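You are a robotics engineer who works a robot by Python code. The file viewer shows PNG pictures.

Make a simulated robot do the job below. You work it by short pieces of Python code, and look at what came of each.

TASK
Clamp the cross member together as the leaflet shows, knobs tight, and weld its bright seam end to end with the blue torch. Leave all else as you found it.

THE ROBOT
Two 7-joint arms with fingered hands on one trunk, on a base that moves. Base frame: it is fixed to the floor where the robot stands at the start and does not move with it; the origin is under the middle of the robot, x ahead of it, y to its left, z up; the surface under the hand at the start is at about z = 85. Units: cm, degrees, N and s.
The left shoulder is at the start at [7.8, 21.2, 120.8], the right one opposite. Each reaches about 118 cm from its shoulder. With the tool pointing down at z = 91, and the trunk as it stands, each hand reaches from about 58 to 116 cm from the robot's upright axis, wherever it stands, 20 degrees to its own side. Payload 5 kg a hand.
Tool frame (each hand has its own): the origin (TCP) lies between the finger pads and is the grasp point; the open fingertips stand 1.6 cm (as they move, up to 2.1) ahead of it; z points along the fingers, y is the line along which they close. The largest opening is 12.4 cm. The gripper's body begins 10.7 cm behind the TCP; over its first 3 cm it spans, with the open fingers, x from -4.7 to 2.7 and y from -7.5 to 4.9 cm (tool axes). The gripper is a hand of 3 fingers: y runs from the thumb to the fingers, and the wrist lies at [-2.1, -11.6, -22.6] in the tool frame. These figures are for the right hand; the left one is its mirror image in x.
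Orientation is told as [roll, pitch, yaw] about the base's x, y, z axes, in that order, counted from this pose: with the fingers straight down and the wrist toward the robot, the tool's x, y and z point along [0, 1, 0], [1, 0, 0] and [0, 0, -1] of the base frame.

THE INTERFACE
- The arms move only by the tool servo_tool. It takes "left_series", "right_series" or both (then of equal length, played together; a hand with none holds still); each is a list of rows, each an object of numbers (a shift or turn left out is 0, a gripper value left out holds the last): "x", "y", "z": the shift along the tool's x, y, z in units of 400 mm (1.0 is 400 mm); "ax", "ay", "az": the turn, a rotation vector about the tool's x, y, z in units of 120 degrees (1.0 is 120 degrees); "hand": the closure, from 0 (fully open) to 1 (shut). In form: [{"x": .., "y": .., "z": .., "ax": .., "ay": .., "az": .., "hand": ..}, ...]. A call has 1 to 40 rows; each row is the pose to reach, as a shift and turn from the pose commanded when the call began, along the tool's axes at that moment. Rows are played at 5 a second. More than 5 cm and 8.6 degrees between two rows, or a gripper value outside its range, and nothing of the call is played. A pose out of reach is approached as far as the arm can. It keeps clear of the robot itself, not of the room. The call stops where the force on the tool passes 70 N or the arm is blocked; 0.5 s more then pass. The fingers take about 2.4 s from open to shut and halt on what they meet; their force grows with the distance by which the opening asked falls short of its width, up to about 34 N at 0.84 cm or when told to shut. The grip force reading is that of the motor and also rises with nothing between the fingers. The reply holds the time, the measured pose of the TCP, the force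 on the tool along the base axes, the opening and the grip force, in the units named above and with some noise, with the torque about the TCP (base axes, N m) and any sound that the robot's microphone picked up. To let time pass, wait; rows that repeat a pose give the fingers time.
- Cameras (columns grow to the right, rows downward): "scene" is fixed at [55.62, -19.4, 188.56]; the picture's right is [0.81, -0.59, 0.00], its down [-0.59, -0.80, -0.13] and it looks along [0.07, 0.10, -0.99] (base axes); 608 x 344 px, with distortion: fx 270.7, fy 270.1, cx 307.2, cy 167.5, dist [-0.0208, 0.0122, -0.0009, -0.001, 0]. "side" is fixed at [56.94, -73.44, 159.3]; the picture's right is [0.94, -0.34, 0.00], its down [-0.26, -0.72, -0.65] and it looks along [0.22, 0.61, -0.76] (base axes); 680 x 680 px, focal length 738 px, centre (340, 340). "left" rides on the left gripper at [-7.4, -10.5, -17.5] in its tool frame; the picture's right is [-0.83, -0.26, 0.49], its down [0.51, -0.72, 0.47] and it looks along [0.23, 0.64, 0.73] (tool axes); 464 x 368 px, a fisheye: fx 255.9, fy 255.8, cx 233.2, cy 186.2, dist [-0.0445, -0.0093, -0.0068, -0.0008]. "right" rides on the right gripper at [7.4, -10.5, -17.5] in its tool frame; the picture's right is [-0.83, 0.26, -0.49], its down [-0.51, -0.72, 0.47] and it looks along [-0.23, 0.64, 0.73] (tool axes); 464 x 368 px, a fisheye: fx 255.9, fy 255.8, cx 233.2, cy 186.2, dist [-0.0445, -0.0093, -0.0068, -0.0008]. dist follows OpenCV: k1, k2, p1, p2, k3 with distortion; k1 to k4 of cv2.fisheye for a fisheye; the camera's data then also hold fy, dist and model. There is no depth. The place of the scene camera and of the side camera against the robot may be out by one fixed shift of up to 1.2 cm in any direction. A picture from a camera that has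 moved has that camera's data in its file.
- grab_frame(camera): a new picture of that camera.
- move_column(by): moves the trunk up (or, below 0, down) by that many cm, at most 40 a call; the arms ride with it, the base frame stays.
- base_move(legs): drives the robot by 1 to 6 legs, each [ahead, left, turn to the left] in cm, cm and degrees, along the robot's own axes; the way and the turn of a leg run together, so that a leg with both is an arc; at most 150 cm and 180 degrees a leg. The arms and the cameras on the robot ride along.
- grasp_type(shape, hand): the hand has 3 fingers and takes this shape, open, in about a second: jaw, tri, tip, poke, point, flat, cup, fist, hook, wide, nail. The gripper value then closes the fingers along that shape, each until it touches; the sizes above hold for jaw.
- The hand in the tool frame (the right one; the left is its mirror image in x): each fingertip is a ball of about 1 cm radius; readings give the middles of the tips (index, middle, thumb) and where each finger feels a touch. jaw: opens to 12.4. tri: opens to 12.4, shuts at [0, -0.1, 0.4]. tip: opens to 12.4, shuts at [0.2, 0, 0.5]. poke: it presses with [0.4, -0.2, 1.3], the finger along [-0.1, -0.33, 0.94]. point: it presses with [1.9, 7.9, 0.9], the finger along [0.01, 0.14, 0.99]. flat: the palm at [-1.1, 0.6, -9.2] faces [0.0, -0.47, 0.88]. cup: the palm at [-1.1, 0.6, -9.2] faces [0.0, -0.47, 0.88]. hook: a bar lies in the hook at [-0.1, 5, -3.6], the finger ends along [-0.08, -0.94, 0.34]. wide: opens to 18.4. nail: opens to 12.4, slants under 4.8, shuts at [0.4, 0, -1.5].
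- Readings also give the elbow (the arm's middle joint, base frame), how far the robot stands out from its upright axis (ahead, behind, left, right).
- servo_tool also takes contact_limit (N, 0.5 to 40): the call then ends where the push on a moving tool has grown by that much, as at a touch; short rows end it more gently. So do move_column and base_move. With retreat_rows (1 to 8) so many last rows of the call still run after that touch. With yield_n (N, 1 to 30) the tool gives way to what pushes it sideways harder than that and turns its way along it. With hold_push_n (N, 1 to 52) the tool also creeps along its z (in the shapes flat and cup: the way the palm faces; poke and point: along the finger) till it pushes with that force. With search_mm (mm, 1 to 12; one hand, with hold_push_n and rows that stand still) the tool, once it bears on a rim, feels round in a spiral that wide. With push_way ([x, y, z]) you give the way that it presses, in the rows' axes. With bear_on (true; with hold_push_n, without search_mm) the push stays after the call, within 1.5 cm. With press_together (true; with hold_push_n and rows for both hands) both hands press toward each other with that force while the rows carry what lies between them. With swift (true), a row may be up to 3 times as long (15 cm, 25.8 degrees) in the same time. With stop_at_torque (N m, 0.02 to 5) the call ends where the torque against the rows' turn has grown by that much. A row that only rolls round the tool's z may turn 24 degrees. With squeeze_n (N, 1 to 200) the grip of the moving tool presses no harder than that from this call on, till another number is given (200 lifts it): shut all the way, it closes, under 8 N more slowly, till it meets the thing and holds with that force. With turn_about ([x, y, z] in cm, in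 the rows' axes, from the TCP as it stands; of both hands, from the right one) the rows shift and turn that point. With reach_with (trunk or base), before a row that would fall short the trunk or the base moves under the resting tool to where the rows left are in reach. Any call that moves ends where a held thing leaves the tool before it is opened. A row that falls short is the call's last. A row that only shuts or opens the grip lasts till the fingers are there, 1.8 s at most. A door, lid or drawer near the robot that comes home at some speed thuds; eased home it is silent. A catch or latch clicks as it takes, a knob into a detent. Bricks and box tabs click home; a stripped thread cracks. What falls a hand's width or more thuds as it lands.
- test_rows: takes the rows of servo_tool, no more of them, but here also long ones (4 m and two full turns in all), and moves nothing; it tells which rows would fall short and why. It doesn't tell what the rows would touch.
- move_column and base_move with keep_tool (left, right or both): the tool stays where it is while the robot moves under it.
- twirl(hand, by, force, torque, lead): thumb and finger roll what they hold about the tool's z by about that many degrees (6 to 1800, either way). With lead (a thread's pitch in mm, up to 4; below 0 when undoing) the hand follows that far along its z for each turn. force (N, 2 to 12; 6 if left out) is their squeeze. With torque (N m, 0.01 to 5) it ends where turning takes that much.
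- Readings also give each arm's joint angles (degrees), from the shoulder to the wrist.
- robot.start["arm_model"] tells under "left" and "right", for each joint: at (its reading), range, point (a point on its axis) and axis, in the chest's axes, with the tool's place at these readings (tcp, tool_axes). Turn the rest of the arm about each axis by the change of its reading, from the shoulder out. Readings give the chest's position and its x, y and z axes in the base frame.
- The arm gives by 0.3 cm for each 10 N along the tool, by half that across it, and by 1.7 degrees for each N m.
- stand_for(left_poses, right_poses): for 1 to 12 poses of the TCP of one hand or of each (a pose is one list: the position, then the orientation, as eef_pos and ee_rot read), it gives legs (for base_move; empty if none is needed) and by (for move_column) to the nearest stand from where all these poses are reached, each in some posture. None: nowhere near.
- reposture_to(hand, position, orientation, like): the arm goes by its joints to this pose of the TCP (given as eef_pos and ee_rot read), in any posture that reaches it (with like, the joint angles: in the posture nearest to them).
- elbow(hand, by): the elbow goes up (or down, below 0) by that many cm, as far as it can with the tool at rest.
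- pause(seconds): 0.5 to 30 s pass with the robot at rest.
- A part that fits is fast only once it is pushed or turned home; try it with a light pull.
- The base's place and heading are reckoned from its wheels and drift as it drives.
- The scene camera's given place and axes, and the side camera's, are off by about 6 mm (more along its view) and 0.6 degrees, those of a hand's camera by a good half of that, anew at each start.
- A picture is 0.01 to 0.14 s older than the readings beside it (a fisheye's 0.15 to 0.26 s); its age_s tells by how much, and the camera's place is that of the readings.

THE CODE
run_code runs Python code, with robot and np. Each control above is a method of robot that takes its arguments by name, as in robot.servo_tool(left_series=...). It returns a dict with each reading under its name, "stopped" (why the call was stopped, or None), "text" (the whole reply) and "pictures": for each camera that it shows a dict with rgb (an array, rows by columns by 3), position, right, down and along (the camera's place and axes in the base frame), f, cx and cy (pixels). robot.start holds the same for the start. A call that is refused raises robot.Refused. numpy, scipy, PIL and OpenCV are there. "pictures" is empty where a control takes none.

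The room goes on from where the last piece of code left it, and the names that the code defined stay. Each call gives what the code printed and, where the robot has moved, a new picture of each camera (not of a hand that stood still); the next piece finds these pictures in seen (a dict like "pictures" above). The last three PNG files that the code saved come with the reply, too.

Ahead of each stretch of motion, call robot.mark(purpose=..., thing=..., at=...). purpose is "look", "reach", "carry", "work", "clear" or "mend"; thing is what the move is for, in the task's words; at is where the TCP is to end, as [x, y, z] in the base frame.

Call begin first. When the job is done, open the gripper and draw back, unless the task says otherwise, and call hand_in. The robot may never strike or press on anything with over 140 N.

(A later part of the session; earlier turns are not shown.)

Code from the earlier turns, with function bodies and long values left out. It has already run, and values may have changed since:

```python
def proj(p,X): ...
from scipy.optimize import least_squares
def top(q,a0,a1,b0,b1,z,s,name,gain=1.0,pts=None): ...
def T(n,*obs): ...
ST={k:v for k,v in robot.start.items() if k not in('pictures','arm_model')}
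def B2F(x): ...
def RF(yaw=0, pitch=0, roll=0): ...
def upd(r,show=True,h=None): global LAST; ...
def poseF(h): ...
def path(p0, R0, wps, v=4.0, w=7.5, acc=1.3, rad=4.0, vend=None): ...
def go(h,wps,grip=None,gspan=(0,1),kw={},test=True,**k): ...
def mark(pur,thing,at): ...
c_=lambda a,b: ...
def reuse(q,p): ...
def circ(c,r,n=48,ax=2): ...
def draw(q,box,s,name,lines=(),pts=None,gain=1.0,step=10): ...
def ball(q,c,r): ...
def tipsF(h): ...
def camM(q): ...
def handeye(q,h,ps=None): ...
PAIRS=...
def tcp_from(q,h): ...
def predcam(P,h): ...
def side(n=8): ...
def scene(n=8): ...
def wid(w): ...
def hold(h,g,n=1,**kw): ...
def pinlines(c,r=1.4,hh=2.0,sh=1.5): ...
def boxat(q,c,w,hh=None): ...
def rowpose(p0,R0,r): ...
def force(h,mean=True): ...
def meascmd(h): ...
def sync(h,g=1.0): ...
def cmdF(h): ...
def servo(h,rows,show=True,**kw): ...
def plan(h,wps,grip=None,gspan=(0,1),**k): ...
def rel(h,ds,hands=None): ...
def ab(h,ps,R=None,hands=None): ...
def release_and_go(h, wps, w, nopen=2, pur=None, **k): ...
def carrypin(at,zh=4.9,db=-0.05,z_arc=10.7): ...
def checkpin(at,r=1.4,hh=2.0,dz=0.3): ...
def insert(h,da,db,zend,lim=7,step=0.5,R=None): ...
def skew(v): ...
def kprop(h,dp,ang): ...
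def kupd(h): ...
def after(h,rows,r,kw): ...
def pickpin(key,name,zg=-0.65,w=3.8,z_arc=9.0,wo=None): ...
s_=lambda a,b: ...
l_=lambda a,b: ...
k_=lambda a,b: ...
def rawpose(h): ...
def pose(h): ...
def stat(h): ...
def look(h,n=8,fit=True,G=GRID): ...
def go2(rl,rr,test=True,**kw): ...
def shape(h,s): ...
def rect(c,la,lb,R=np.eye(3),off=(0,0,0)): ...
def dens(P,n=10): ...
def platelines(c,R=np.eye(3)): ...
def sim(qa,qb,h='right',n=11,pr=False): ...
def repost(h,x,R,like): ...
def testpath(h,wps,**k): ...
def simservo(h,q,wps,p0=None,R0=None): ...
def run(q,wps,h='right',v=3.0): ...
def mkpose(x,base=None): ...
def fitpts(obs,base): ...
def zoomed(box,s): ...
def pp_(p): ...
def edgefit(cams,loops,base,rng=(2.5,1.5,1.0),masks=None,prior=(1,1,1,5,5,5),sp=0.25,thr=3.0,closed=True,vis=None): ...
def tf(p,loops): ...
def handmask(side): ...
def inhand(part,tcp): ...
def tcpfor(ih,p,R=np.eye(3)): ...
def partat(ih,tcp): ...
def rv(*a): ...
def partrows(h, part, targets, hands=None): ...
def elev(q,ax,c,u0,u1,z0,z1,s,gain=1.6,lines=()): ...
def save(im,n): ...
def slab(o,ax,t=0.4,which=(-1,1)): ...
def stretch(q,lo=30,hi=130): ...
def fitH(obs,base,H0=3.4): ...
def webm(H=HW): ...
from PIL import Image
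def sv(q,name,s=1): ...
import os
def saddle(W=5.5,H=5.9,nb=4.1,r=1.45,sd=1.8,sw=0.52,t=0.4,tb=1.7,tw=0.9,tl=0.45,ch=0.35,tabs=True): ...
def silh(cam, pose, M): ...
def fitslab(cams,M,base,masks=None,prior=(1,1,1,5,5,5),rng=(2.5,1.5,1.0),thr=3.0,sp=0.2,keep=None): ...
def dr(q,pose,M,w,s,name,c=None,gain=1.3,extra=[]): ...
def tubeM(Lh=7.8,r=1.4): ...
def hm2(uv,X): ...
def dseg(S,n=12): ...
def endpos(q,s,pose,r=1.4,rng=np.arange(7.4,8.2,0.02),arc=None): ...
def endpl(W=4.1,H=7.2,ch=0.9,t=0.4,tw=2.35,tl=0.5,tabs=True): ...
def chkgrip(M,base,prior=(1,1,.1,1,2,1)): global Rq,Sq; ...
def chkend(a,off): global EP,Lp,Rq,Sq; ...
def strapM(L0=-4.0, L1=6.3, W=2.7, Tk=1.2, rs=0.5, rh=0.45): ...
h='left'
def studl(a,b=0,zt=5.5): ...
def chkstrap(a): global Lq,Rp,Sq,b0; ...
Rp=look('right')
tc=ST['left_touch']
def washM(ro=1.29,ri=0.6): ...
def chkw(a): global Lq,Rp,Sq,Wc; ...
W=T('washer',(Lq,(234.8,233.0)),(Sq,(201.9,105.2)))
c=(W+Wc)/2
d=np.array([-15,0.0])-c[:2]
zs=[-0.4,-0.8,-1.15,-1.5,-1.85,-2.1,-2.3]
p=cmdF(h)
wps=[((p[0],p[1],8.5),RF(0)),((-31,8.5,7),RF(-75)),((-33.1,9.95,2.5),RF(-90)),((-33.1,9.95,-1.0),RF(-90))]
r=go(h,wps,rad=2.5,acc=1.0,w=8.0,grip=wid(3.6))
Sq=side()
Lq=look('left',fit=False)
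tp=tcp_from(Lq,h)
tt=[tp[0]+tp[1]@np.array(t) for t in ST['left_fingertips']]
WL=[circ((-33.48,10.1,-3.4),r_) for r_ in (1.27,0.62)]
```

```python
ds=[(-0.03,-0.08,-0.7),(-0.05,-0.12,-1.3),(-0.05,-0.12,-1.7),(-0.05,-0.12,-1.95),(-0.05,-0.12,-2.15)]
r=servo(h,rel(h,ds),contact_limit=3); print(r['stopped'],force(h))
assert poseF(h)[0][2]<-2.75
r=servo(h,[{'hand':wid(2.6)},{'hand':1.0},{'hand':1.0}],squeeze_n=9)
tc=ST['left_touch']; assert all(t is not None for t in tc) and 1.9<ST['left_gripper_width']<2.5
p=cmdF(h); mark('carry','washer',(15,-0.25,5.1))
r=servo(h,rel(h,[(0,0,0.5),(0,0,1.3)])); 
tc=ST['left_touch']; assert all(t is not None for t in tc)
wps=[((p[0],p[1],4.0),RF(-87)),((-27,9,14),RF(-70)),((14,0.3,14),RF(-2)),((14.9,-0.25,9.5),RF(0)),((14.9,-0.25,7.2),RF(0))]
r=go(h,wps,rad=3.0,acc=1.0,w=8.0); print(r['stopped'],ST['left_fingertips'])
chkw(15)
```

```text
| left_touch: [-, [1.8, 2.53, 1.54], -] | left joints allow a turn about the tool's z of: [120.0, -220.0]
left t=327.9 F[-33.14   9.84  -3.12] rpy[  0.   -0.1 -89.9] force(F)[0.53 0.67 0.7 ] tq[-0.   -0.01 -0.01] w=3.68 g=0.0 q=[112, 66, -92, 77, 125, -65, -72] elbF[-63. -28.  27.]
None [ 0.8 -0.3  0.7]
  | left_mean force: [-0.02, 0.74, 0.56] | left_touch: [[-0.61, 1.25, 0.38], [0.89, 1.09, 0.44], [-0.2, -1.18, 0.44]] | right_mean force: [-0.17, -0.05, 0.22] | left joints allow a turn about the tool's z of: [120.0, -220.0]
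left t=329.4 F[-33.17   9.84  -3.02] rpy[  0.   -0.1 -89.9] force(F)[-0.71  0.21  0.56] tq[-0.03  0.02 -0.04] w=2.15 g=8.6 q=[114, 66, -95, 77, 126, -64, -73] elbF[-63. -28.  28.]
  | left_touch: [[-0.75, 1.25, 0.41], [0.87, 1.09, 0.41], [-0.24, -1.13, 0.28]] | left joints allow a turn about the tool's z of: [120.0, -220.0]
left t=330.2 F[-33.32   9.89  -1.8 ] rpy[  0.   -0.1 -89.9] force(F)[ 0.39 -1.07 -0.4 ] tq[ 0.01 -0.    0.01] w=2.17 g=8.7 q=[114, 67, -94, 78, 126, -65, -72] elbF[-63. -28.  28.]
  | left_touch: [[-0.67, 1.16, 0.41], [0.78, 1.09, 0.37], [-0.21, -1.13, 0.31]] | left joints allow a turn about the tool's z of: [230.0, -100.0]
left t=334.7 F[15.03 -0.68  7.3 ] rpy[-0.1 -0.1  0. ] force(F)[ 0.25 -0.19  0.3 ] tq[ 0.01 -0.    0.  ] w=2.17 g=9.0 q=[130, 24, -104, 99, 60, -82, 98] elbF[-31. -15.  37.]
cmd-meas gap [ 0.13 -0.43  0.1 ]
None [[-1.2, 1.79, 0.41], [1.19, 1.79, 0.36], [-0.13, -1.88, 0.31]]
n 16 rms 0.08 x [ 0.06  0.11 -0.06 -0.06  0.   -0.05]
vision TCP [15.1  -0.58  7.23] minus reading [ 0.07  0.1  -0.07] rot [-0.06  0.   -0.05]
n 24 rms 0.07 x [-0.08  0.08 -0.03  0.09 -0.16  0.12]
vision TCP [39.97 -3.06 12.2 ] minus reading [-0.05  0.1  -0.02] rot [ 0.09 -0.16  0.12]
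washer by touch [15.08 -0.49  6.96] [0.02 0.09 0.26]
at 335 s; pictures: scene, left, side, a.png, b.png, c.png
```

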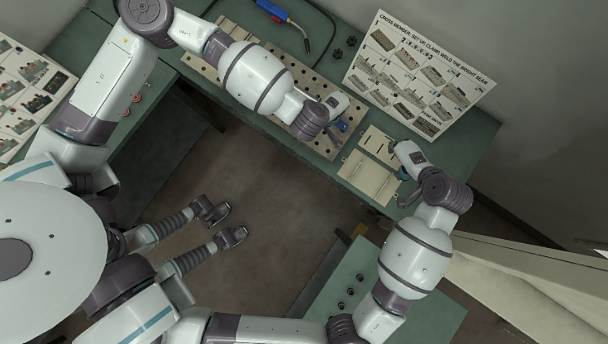

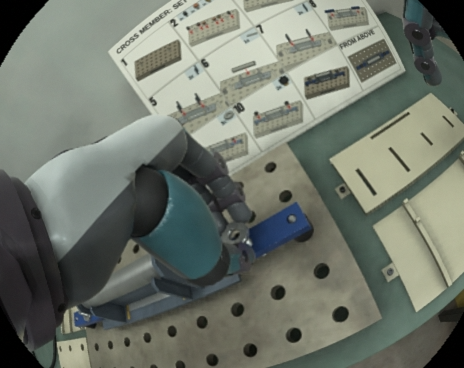

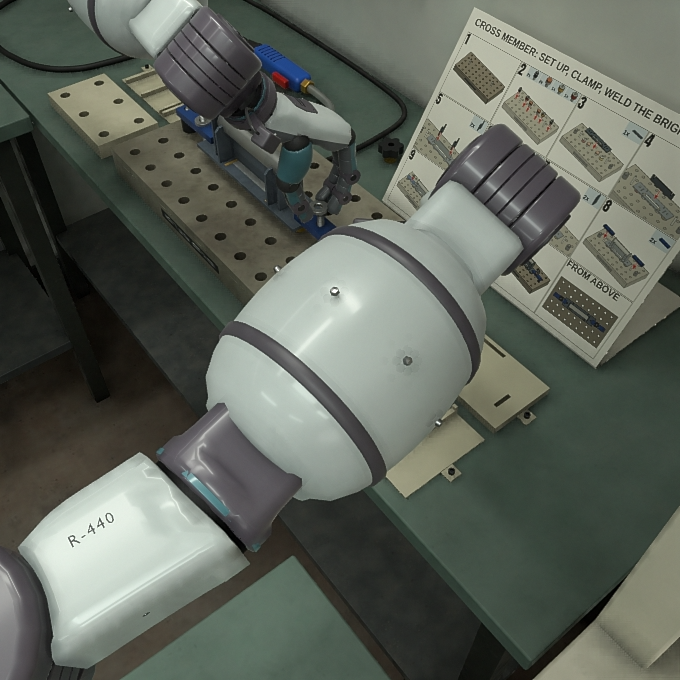

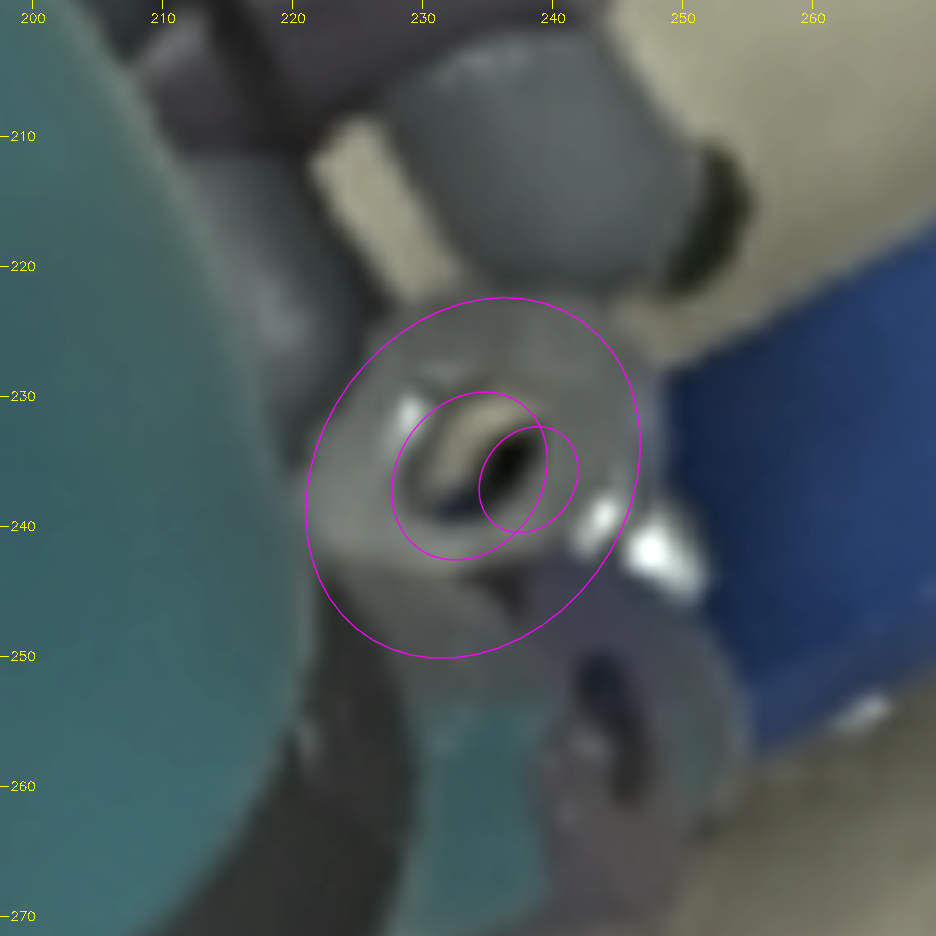

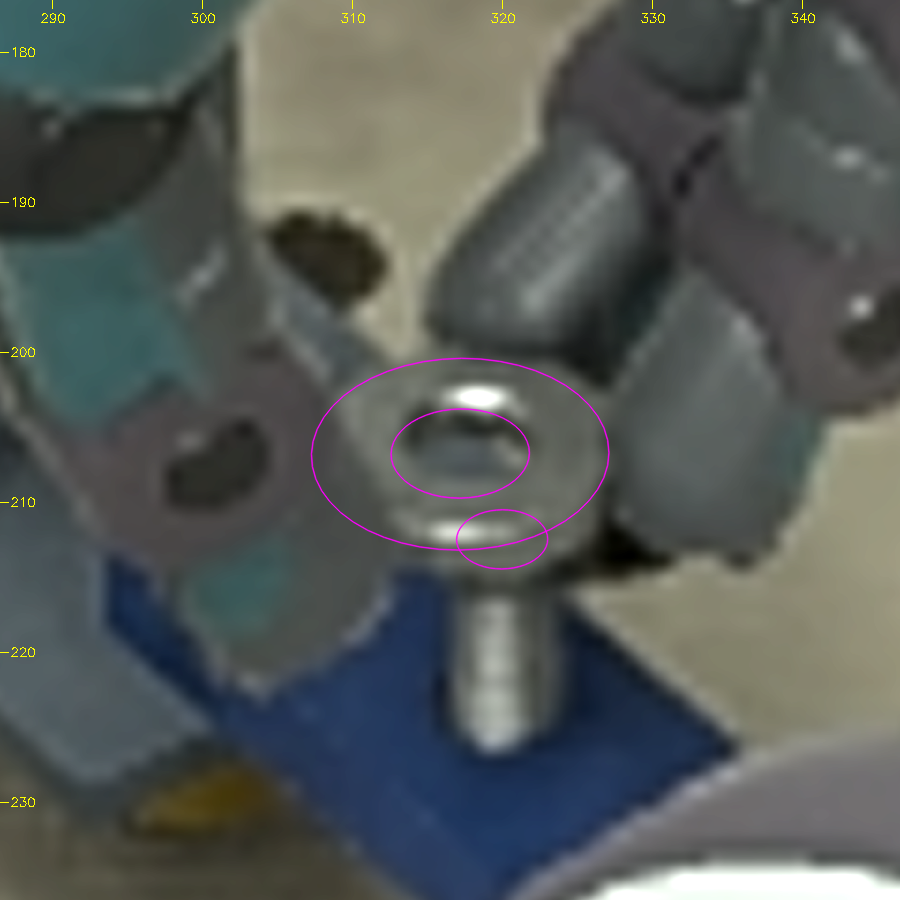

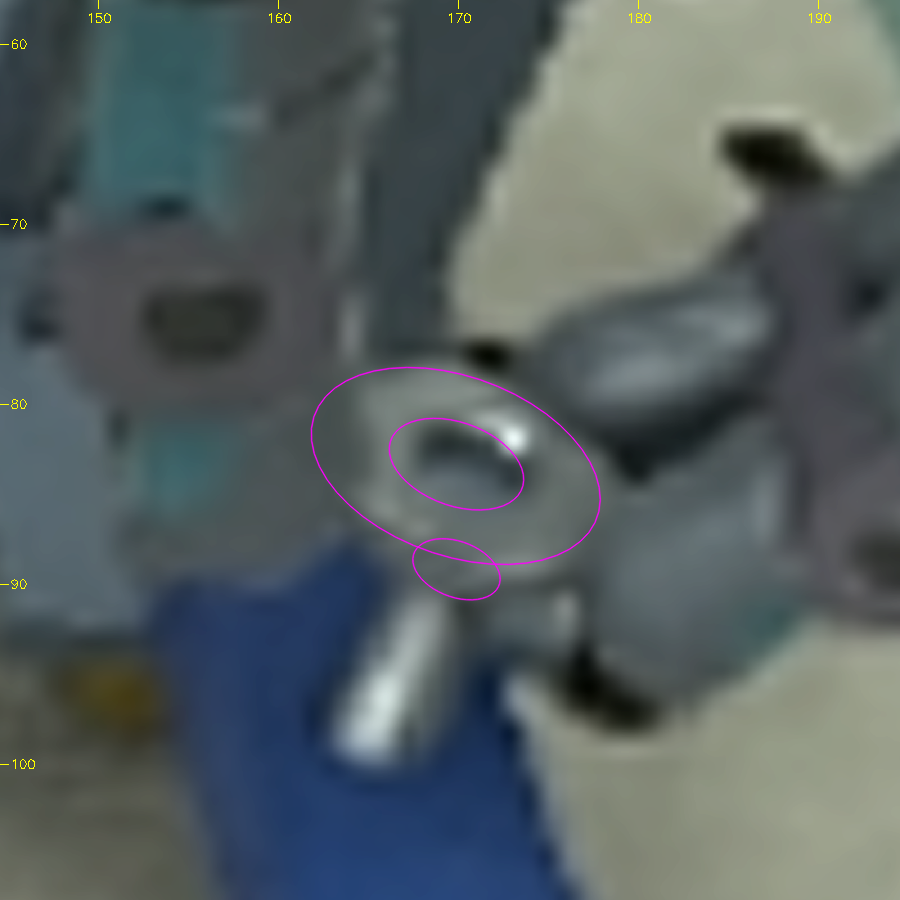

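```python
W=T('washer',(Lq,(233.8,234.6)),(Sq,(317.6,205.8)),(Rp,(170.8,83.1)))
c=(2*W+Wc)/3; d=np.array([15,0.0])-c[:2]; print(d)
ds=[(d[0]*.7,d[1]*.7,-0.3)]+[(d[0],d[1],z) for z in [-0.6,-0.9,-1.25,-1.6,-1.9,-2.15]]
r=servo(h,rel(h,ds),contact_limit=3); print(r['stopped'])
chkw(15)
```

```text
washer [15.2  -0.46  7.14] [array([-0.2, -0.1]), array([0.3, 0.2]), array([-0.2, -0.2])]
[-0.16  0.47]
STOPPED: stopped in row 6 (left hand): the force on the tool changed by as much as was asked; the commanded pose now lies on the row's line, as far along as the tool got
  | left_touch: [[-0.72, 1.25, 0.43], [0.87, 1.05, 0.29], [-0.16, -1.08, 0.42]] | left joints allow a turn about the tool's z of: [230.0, -100.0] | stopped in row 6 (left hand): the force on the tool changed by as much as was asked; the commanded pose now lies on the row's line, as far along as the tool got
left t=336.5 F[14.81 -0.11  6.01] rpy[-0.1 -0.1  0. ] force(F)[ 0.33 -0.95 -0.1 ] tq[-0.01  0.01  0.02] w=2.1 g=8.7 q=[129, 24, -104, 98, 59, -81, 98] elbF[-31. -14.  37.]
stopped in row 6 (left hand): the force on the tool changed by as much as was asked; the commanded pose now lies on the row's line, as far along as the tool got
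n 15 rms 0.08 x [-0.02  0.04  0.01 -0.09 -0.02 -0.1 ]
vision TCP [14.81 -0.08  6.  ] minus reading [ 0.    0.02 -0.01] rot [-0.09 -0.02 -0.1 ]
n 24 rms 0.07 x [-0.08  0.08 -0.05  0.12 -0.15  0.13]
vision TCP [39.95 -3.06 12.2 ] minus reading [-0.07  0.11 -0.03] rot [ 0.12 -0.15  0.13]
washer by touch [14.86  0.09  5.72] [-0.05  0.17  0.28]
at 336 s; pictures: scene, left, side, a.png, b.png, c.png
```

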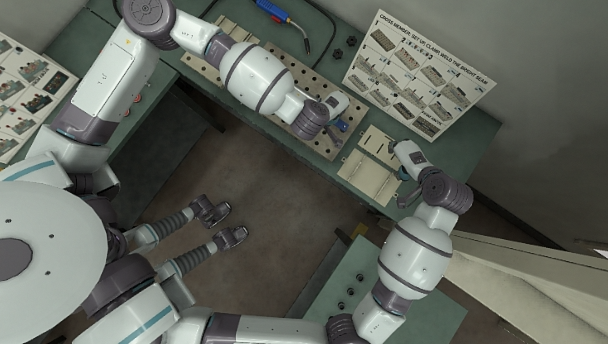

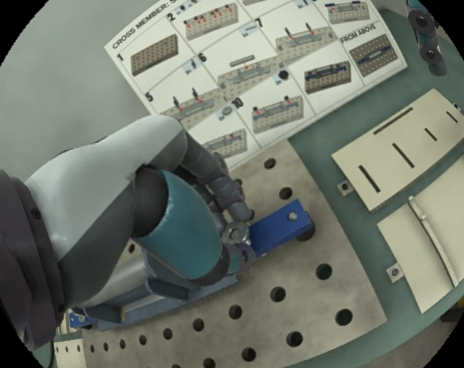

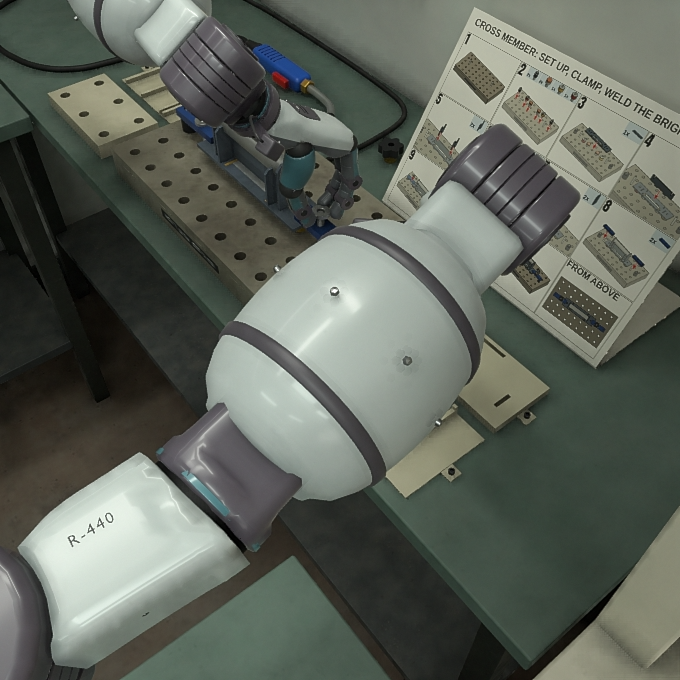

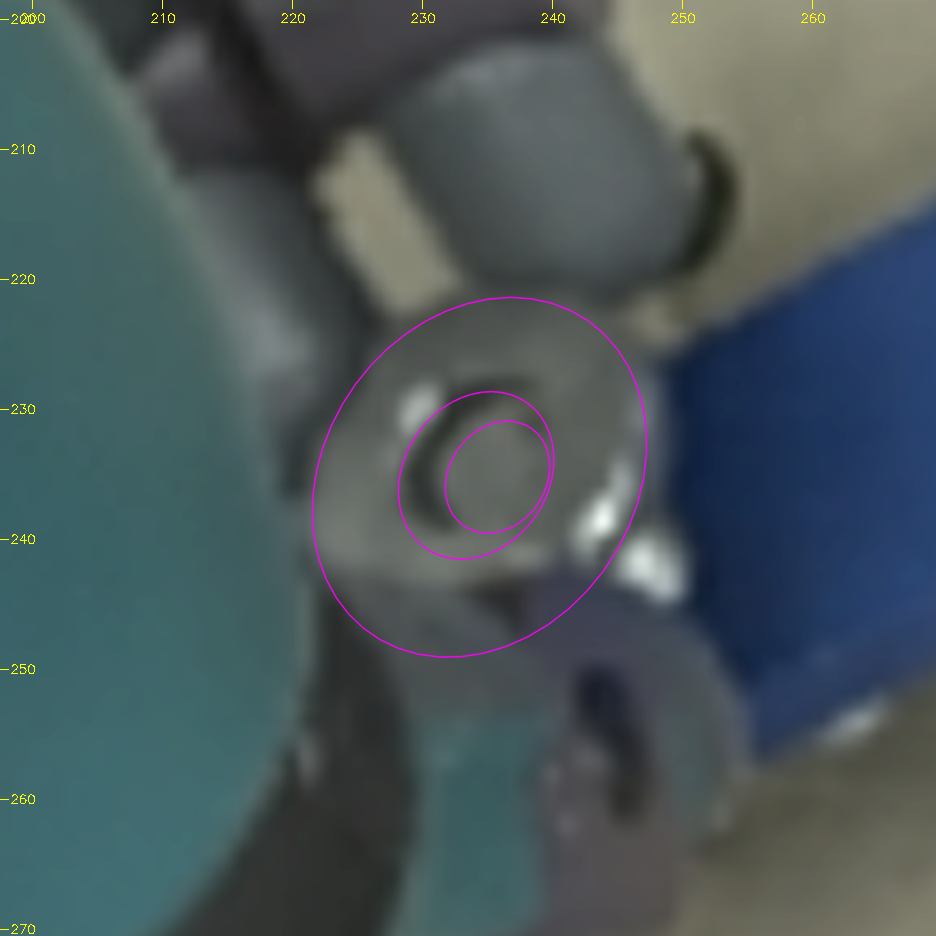

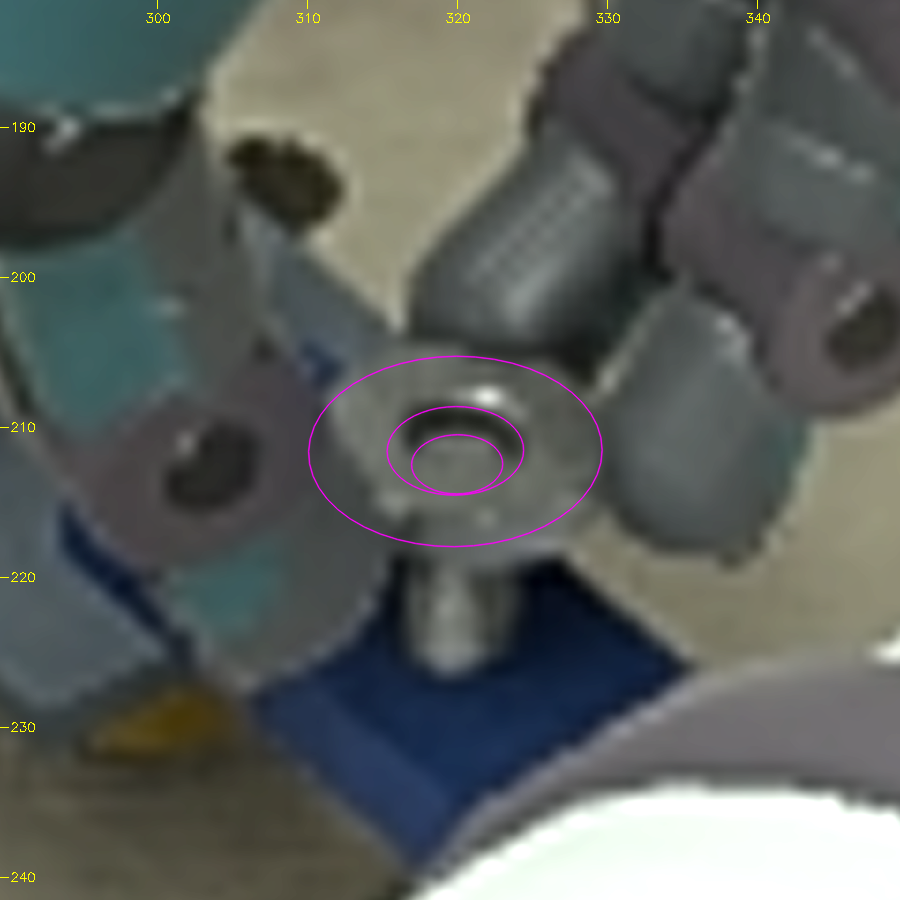

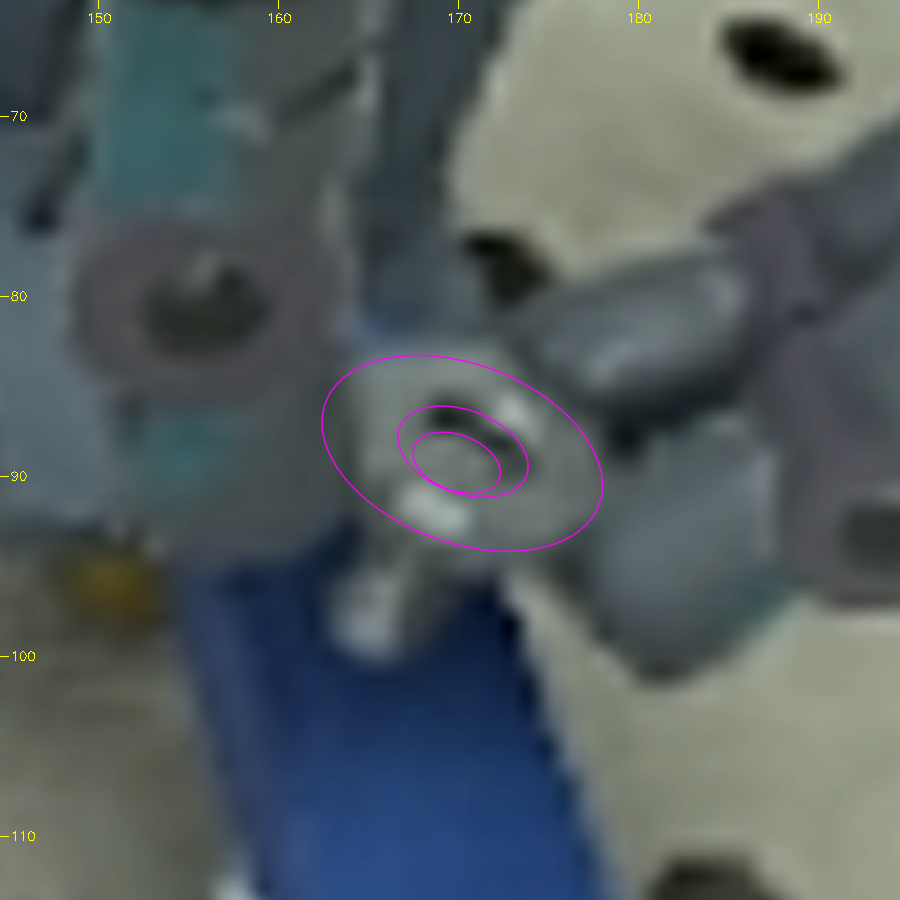

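```python
r=servo(h,rel(h,[(0.06,-0.04,-0.25),(0.07,-0.04,-0.5),(0.07,-0.04,-0.7),(0.07,-0.04,-0.85)]),contact_limit=4); print(r['stopped'])
chkw(15)
Rk=[q for q,_ in PAIRS['right']]
for i,q in enumerate(Rk): 
    uv=proj(q,np.array([[1.5,23.5,-2],[3,31,-2]])); d=np.linalg.norm(q['position']-np.array([2,27,-2]))
    if d<48: print(i,np.round(q['position'],1),uv.round(0).tolist(),round(d))
for i,(q,_) in enumerate(PAIRS['left']): 
    uv=proj(q,np.array([[1.5,23.5,-2],[3,31,-2]])); d=np.linalg.norm(q['position']-np.array([2,27,-2]))
    if d<50: print('L',i,np.round(q['position'],1),uv.round(0).tolist(),round(d))
```

```text
| left_touch: [[-0.65, 1.14, 0.38], [1.11, 1.08, 0.71], [-0.13, -1.11, 0.42]] | left joints allow a turn about the tool's z of: [230.0, -100.0]
left t=337.6 F[14.75 -0.    5.17] rpy[-0.1 -0.2  0. ] force(F)[-0.35 -0.1   2.7 ] tq[ 0.02  0.06 -0.04] w=2.1 g=9.4 q=[128, 24, -104, 98, 58, -81, 98] elbF[-31. -14.  36.]
None
n 14 rms 0.07 x [ 0.02 -0.02  0.17 -0.27 -0.05 -0.11]
vision TCP [14.8  -0.09  5.28] minus reading [ 0.06 -0.09  0.11] rot [-0.27 -0.05 -0.11]
n 25 rms 0.08 x [-0.05  0.06  0.03  0.1  -0.18  0.16]
vision TCP [39.98 -3.09 12.28] minus reading [-0.03  0.08  0.04] rot [ 0.1  -0.18  0.16]
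washer by touch [14.61  0.06  4.88] [0.2  0.15 0.4 ]
6 [-11.5 -10.2  20.6] [[253.0, 129.0], [266.0, 112.0]] 45
7 [-12.  -10.2  18.1] [[259.0, 125.0], [272.0, 109.0]] 45
9 [ -7.2 -10.2  24.5] [[251.0, 140.0], [266.0, 122.0]] 47
10 [ -7.2 -10.2  24.5] [[251.0, 140.0], [266.0, 122.0]] 47
11 [ -7.6 -10.7  22.9] [[253.0, 140.0], [266.0, 122.0]] 46
12 [ -7.6 -10.7  22.9] [[253.0, 140.0], [266.0, 122.0]] 46
13 [ -7.6 -10.8  22.9] [[253.0, 141.0], [266.0, 123.0]] 46
14 [ -7.7 -10.5  22.4] [[251.0, 136.0], [264.0, 118.0]] 46
15 [ -7.7 -10.5  22.4] [[251.0, 136.0], [264.0, 118.0]] 46
16 [22.7 -7.1 24.3] [[100.0, 61.0], [130.0, 49.0]] 48
17 [22.5 -7.7 18.8] [[109.0, 34.0], [142.0, 25.0]] 45
23 [ -1.1 -10.6  26.6] [[213.0, 129.0], [231.0, 112.0]] 47
24 [ -0.8 -10.1  25.3] [[219.0, 123.0], [238.0, 106.0]] 46
27 [ -7.7 -10.2  25.9] [[247.0, 146.0], [261.0, 127.0]] 48
28 [ -7.6 -10.2  25.9] [[246.0, 146.0], [261.0, 126.0]] 48
35 [  1.6 -11.   26.2] [[210.0, 128.0], [230.0, 112.0]] 47
36 [  1.5 -11.1  25.7] [[210.0, 125.0], [229.0, 109.0]] 47
L 4 [ 12.2 -10.7  22.7] [[200.0, 139.0], [199.0, 112.0]] 46
L 5 [  2.3 -10.7  23.1] [[250.0, 107.0], [244.0, 83.0]] 45
L 7 [ -2.5 -10.8  22.7] [[273.0, 92.0], [264.0, 70.0]] 45
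L 8 [ -2.6 -11.   21.6] [[270.0, 86.0], [261.0, 66.0]] 45
L 9 [ 17.5 -11.   23. ] [[177.0, 157.0], [179.0, 128.0]] 48
L 11 [-12.5 -10.9  23.3] [[322.0, 66.0], [307.0, 49.0]] 48
L 38 [23.7 -9.7 22. ] [[143.0, 166.0], [147.0, 136.0]] 49
L 40 [-23.4  10.7  25.7] [[207.0, 442.0], [214.0, 466.0]] 41
L 41 [-23.8  11.2  20.9] [[189.0, 449.0], [199.0, 471.0]] 38
L 43 [ -7.6 -10.9  25.2] [[303.0, 86.0], [291.0, 65.0]] 48
L 44 [ -7.8 -11.   23.2] [[299.0, 77.0], [287.0, 57.0]] 47
L 47 [ 22.1 -10.9  23.2] [[158.0, 172.0], [162.0, 143.0]] 50
at 338 s; pictures: scene, left, side, a.png, b.png, c.png
```

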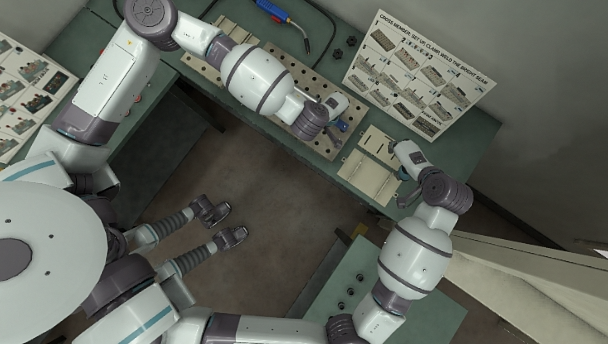

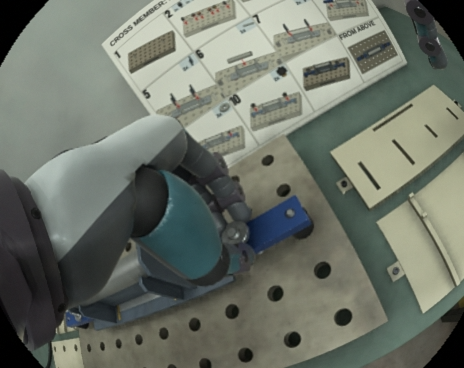

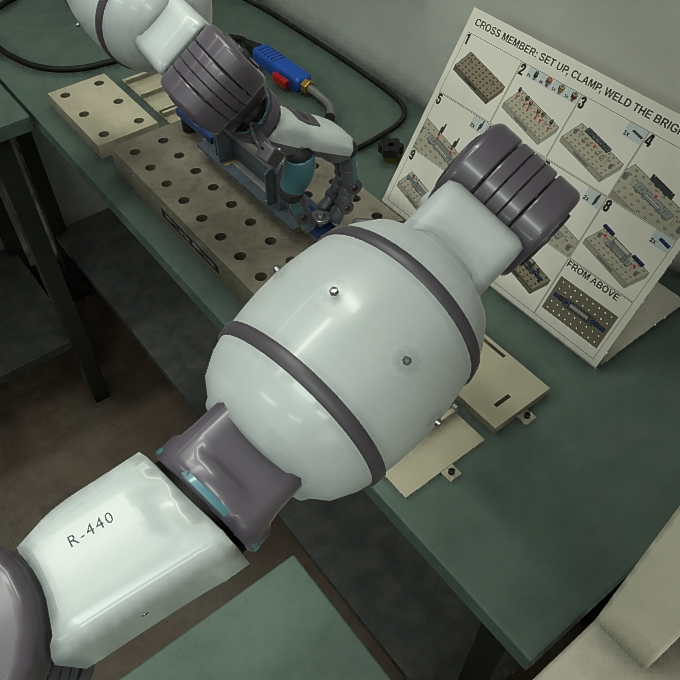

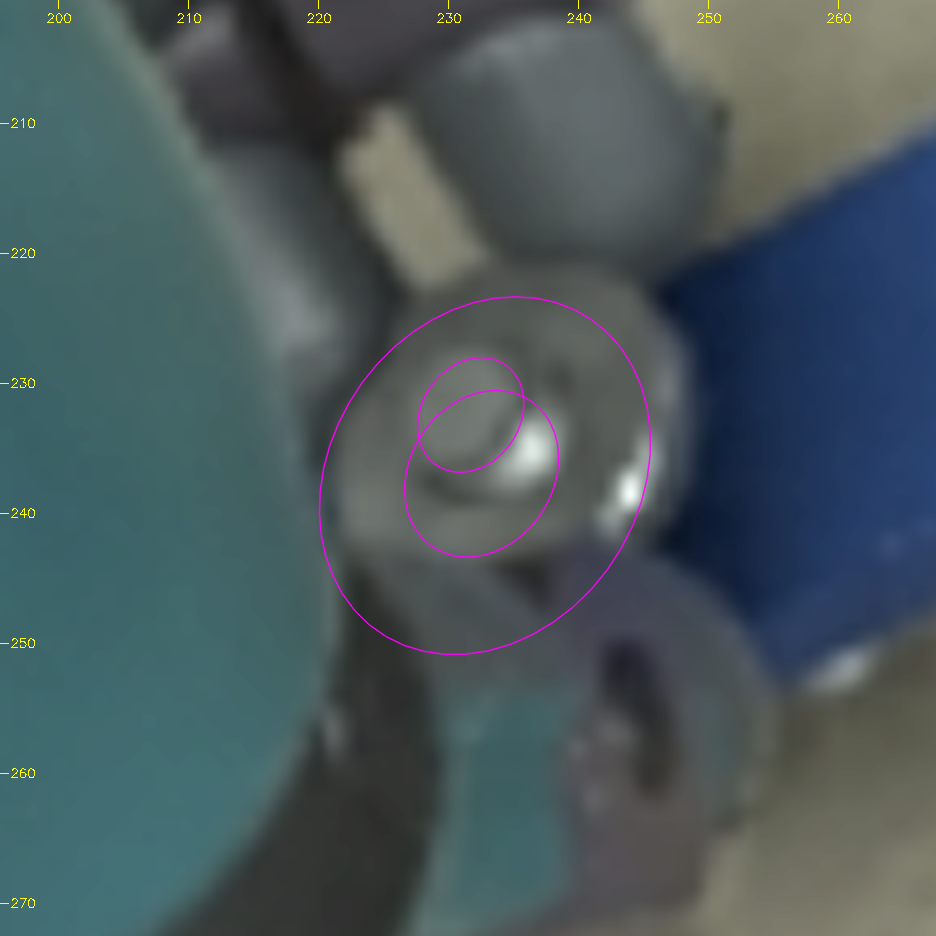

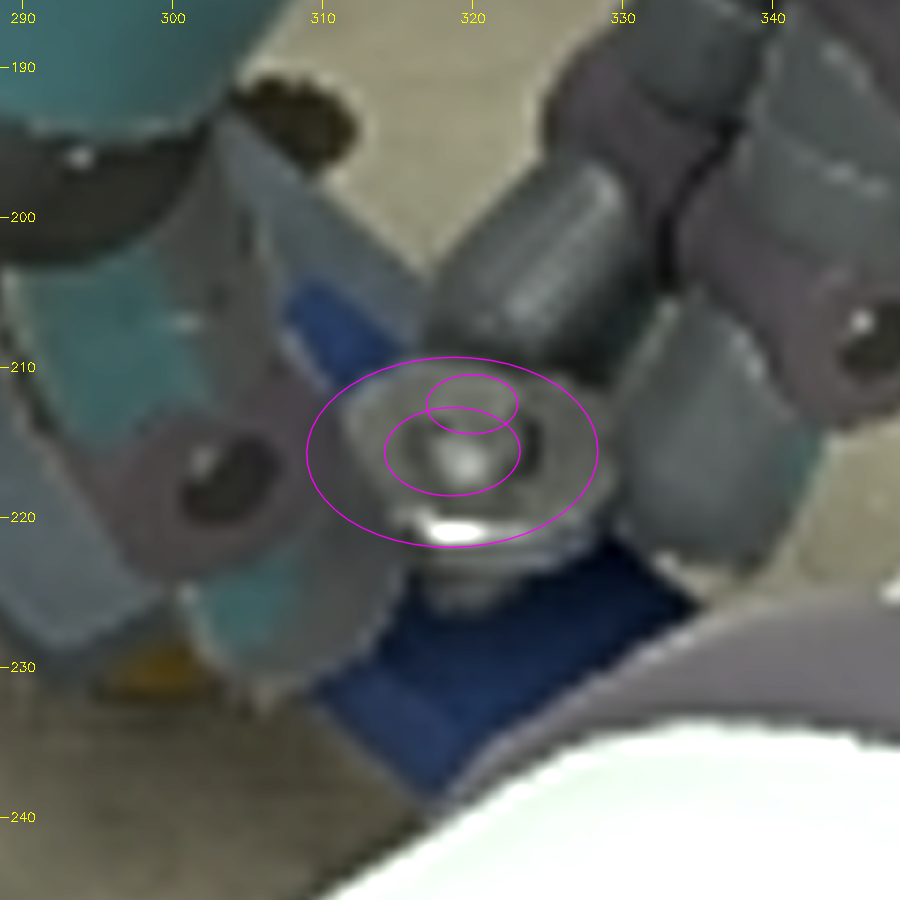

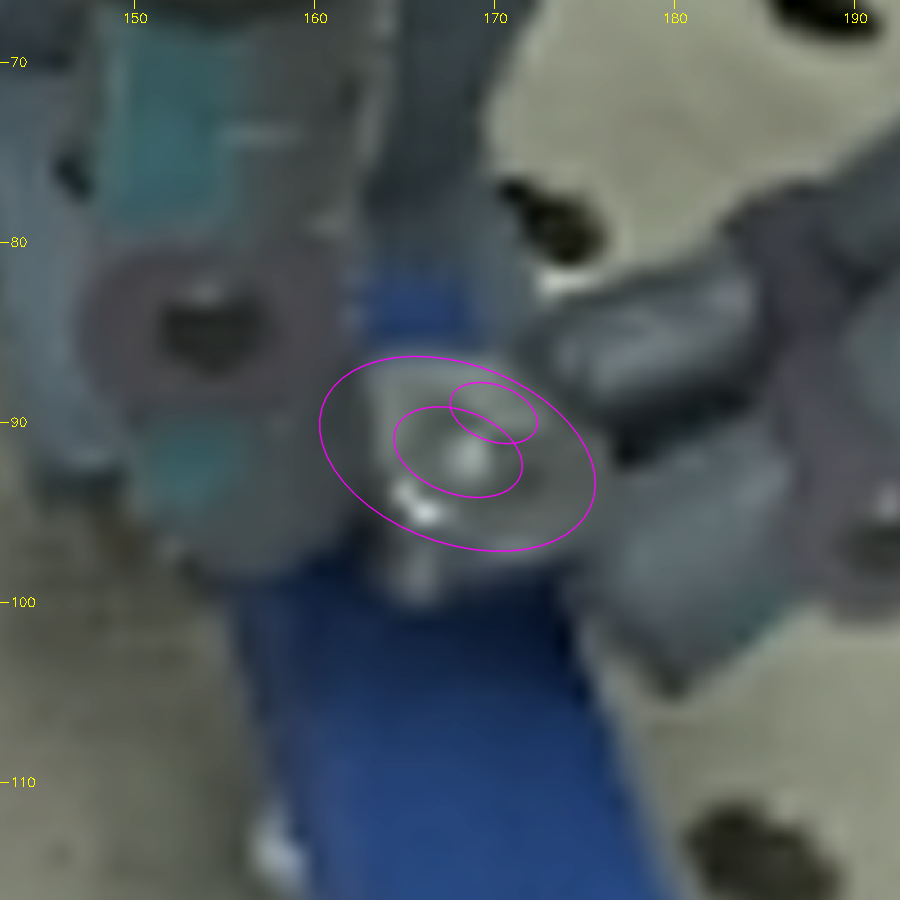

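```python
KV=[PAIRS['right'][36][0],PAIRS['right'][17][0],PAIRS['left'][44][0],PAIRS['left'][5][0],Sq,scene(16)]
def tile(ims,cols):
    hh=max(i.shape[0] for i in ims); ww=max(i.shape[1] for i in ims); rows=(len(ims)+cols-1)//cols
    o=np.zeros((hh*rows,ww*cols,3),np.uint8)
    for k,i in enumerate(ims): o[k//cols*hh:k//cols*hh+i.shape[0],k%cols*ww:k%cols*ww+i.shape[1]]=i
    return o
ims=[draw(stretch(q,10,130),boxat(q,(2,27,-3),30),11,'t.png') for q in KV]
Image.fromarray(tile(ims[:4],2)).save('a.png'); Image.fromarray(tile(ims[4:],2)).save('b.png'); os.remove('t.png')
```

```text
at 338 s; pictures: a.png, b.png
```

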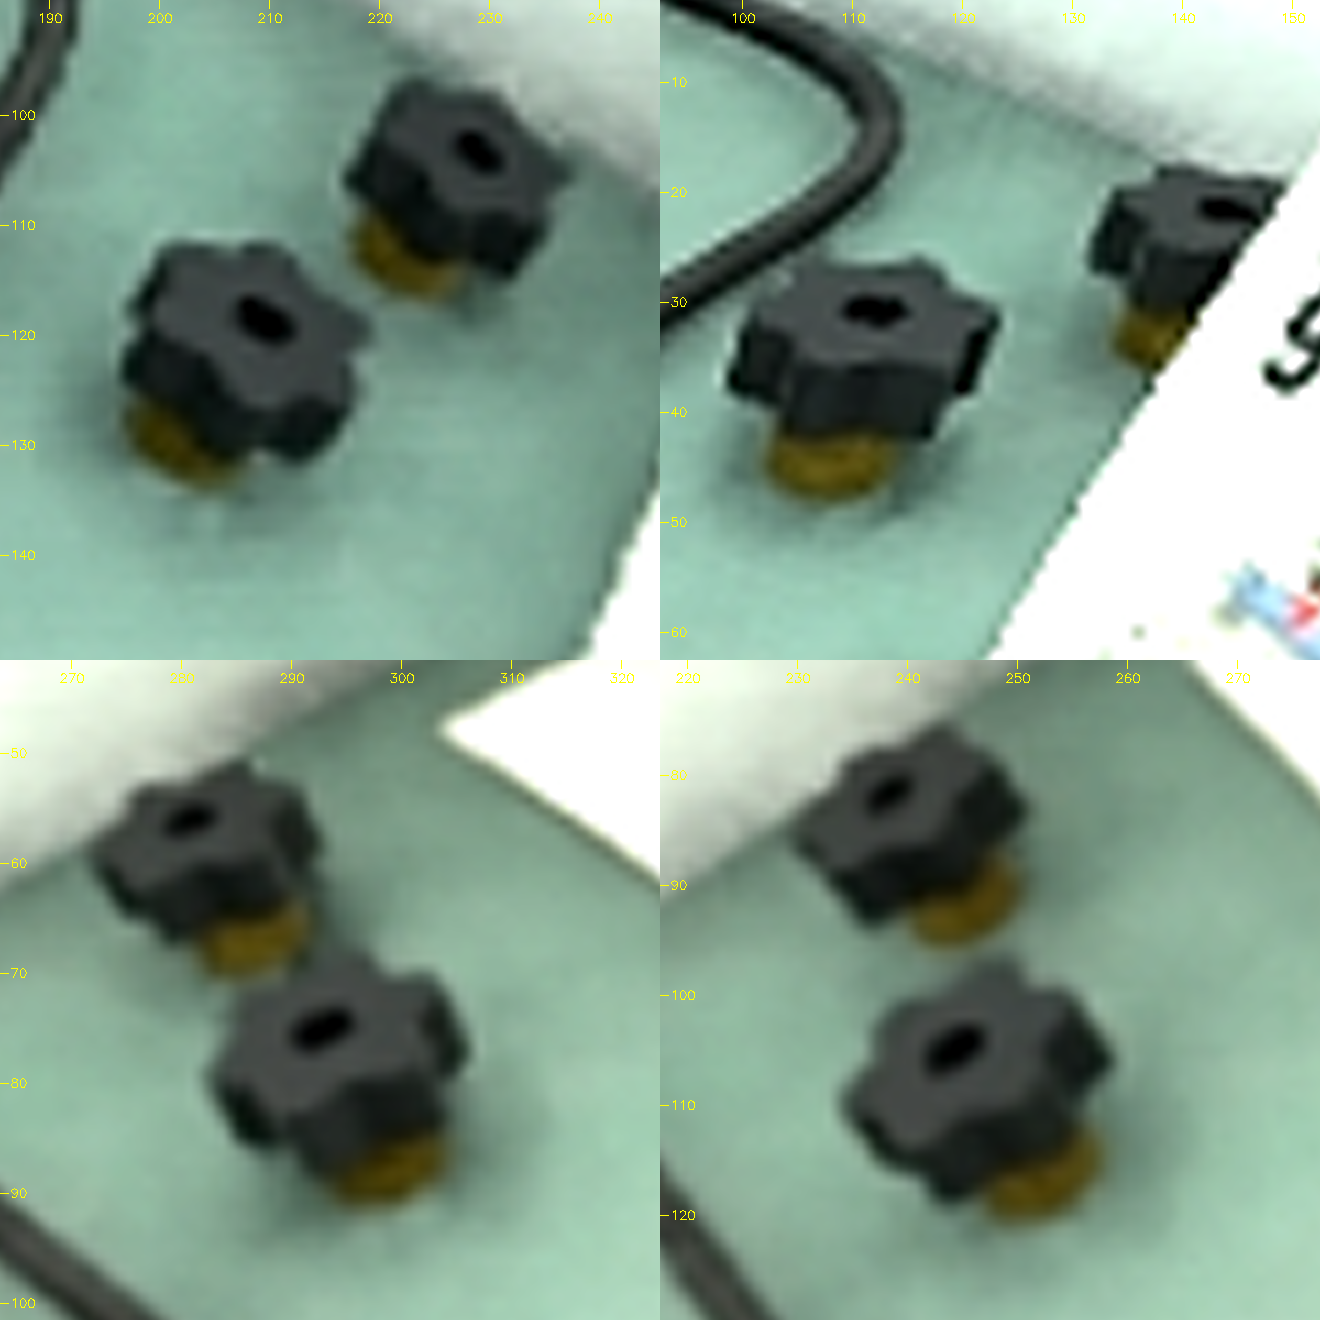

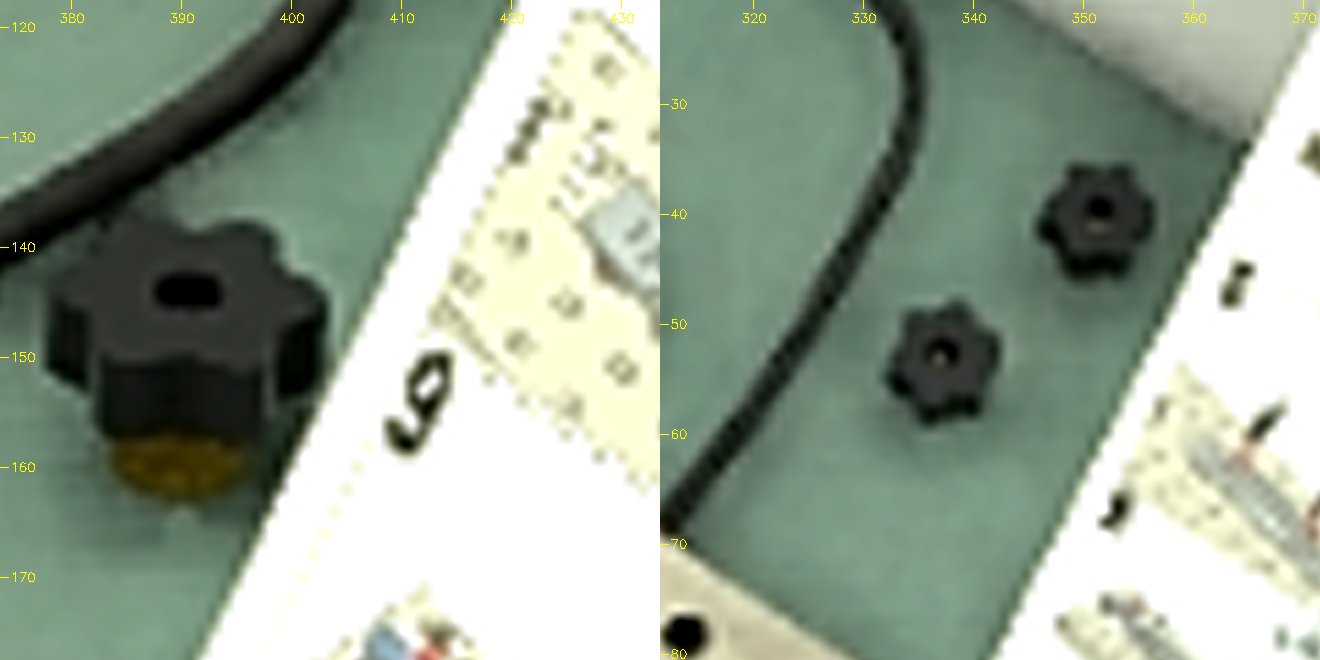

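```python
K1=T('near',(KV[0],(209.5,118.5)),(KV[1],(112.0,30.7)),(KV[2],(293.0,75.0)),(KV[3],(244.3,104.8)),(KV[4],(390.6,143.9)),(KV[5],(337.3,52.7)))
K2=T('far',(KV[0],(229.0,103.5)),(KV[1],(143.7,21.5)),(KV[2],(280.7,56.0)),(KV[3],(238.5,81.6)),(KV[5],(351.4,39.6)))
ims=[]
for K in (K1,K2):
    for q in (KV[0],KV[2],KV[4] if K is K1 else KV[3],KV[5]):
        ims.append(top(stretch(q,10,130),K[0]-3,K[0]+3,K[1]-3,K[1]+3,K[2],50,None,pts=[K]))
Image.fromarray(tile(ims,4)).save('a.png')
q=KV[0]; draw(q,(200,20,400,220),5,'b.png'); draw(KV[5],(335,0,420,110),10,'c.png');
```

```text
near [ 0.92 24.89 -1.99] [array([0.2, 0.3]), array([ 0.1, -0.3]), array([-0.2,  0. ]), array([-0. ,  0.2]), array([-0. ,  0.1]), array([ 0., -0.])]
far [ 2.36 32.7  -2.03] [array([0., 0.]), array([ 0.3, -0.2]), array([0.1, 0.1]), array([-0.1,  0.2]), array([-0. ,  0.1])]
at 338 s; pictures: a.png, b.png, c.png
```

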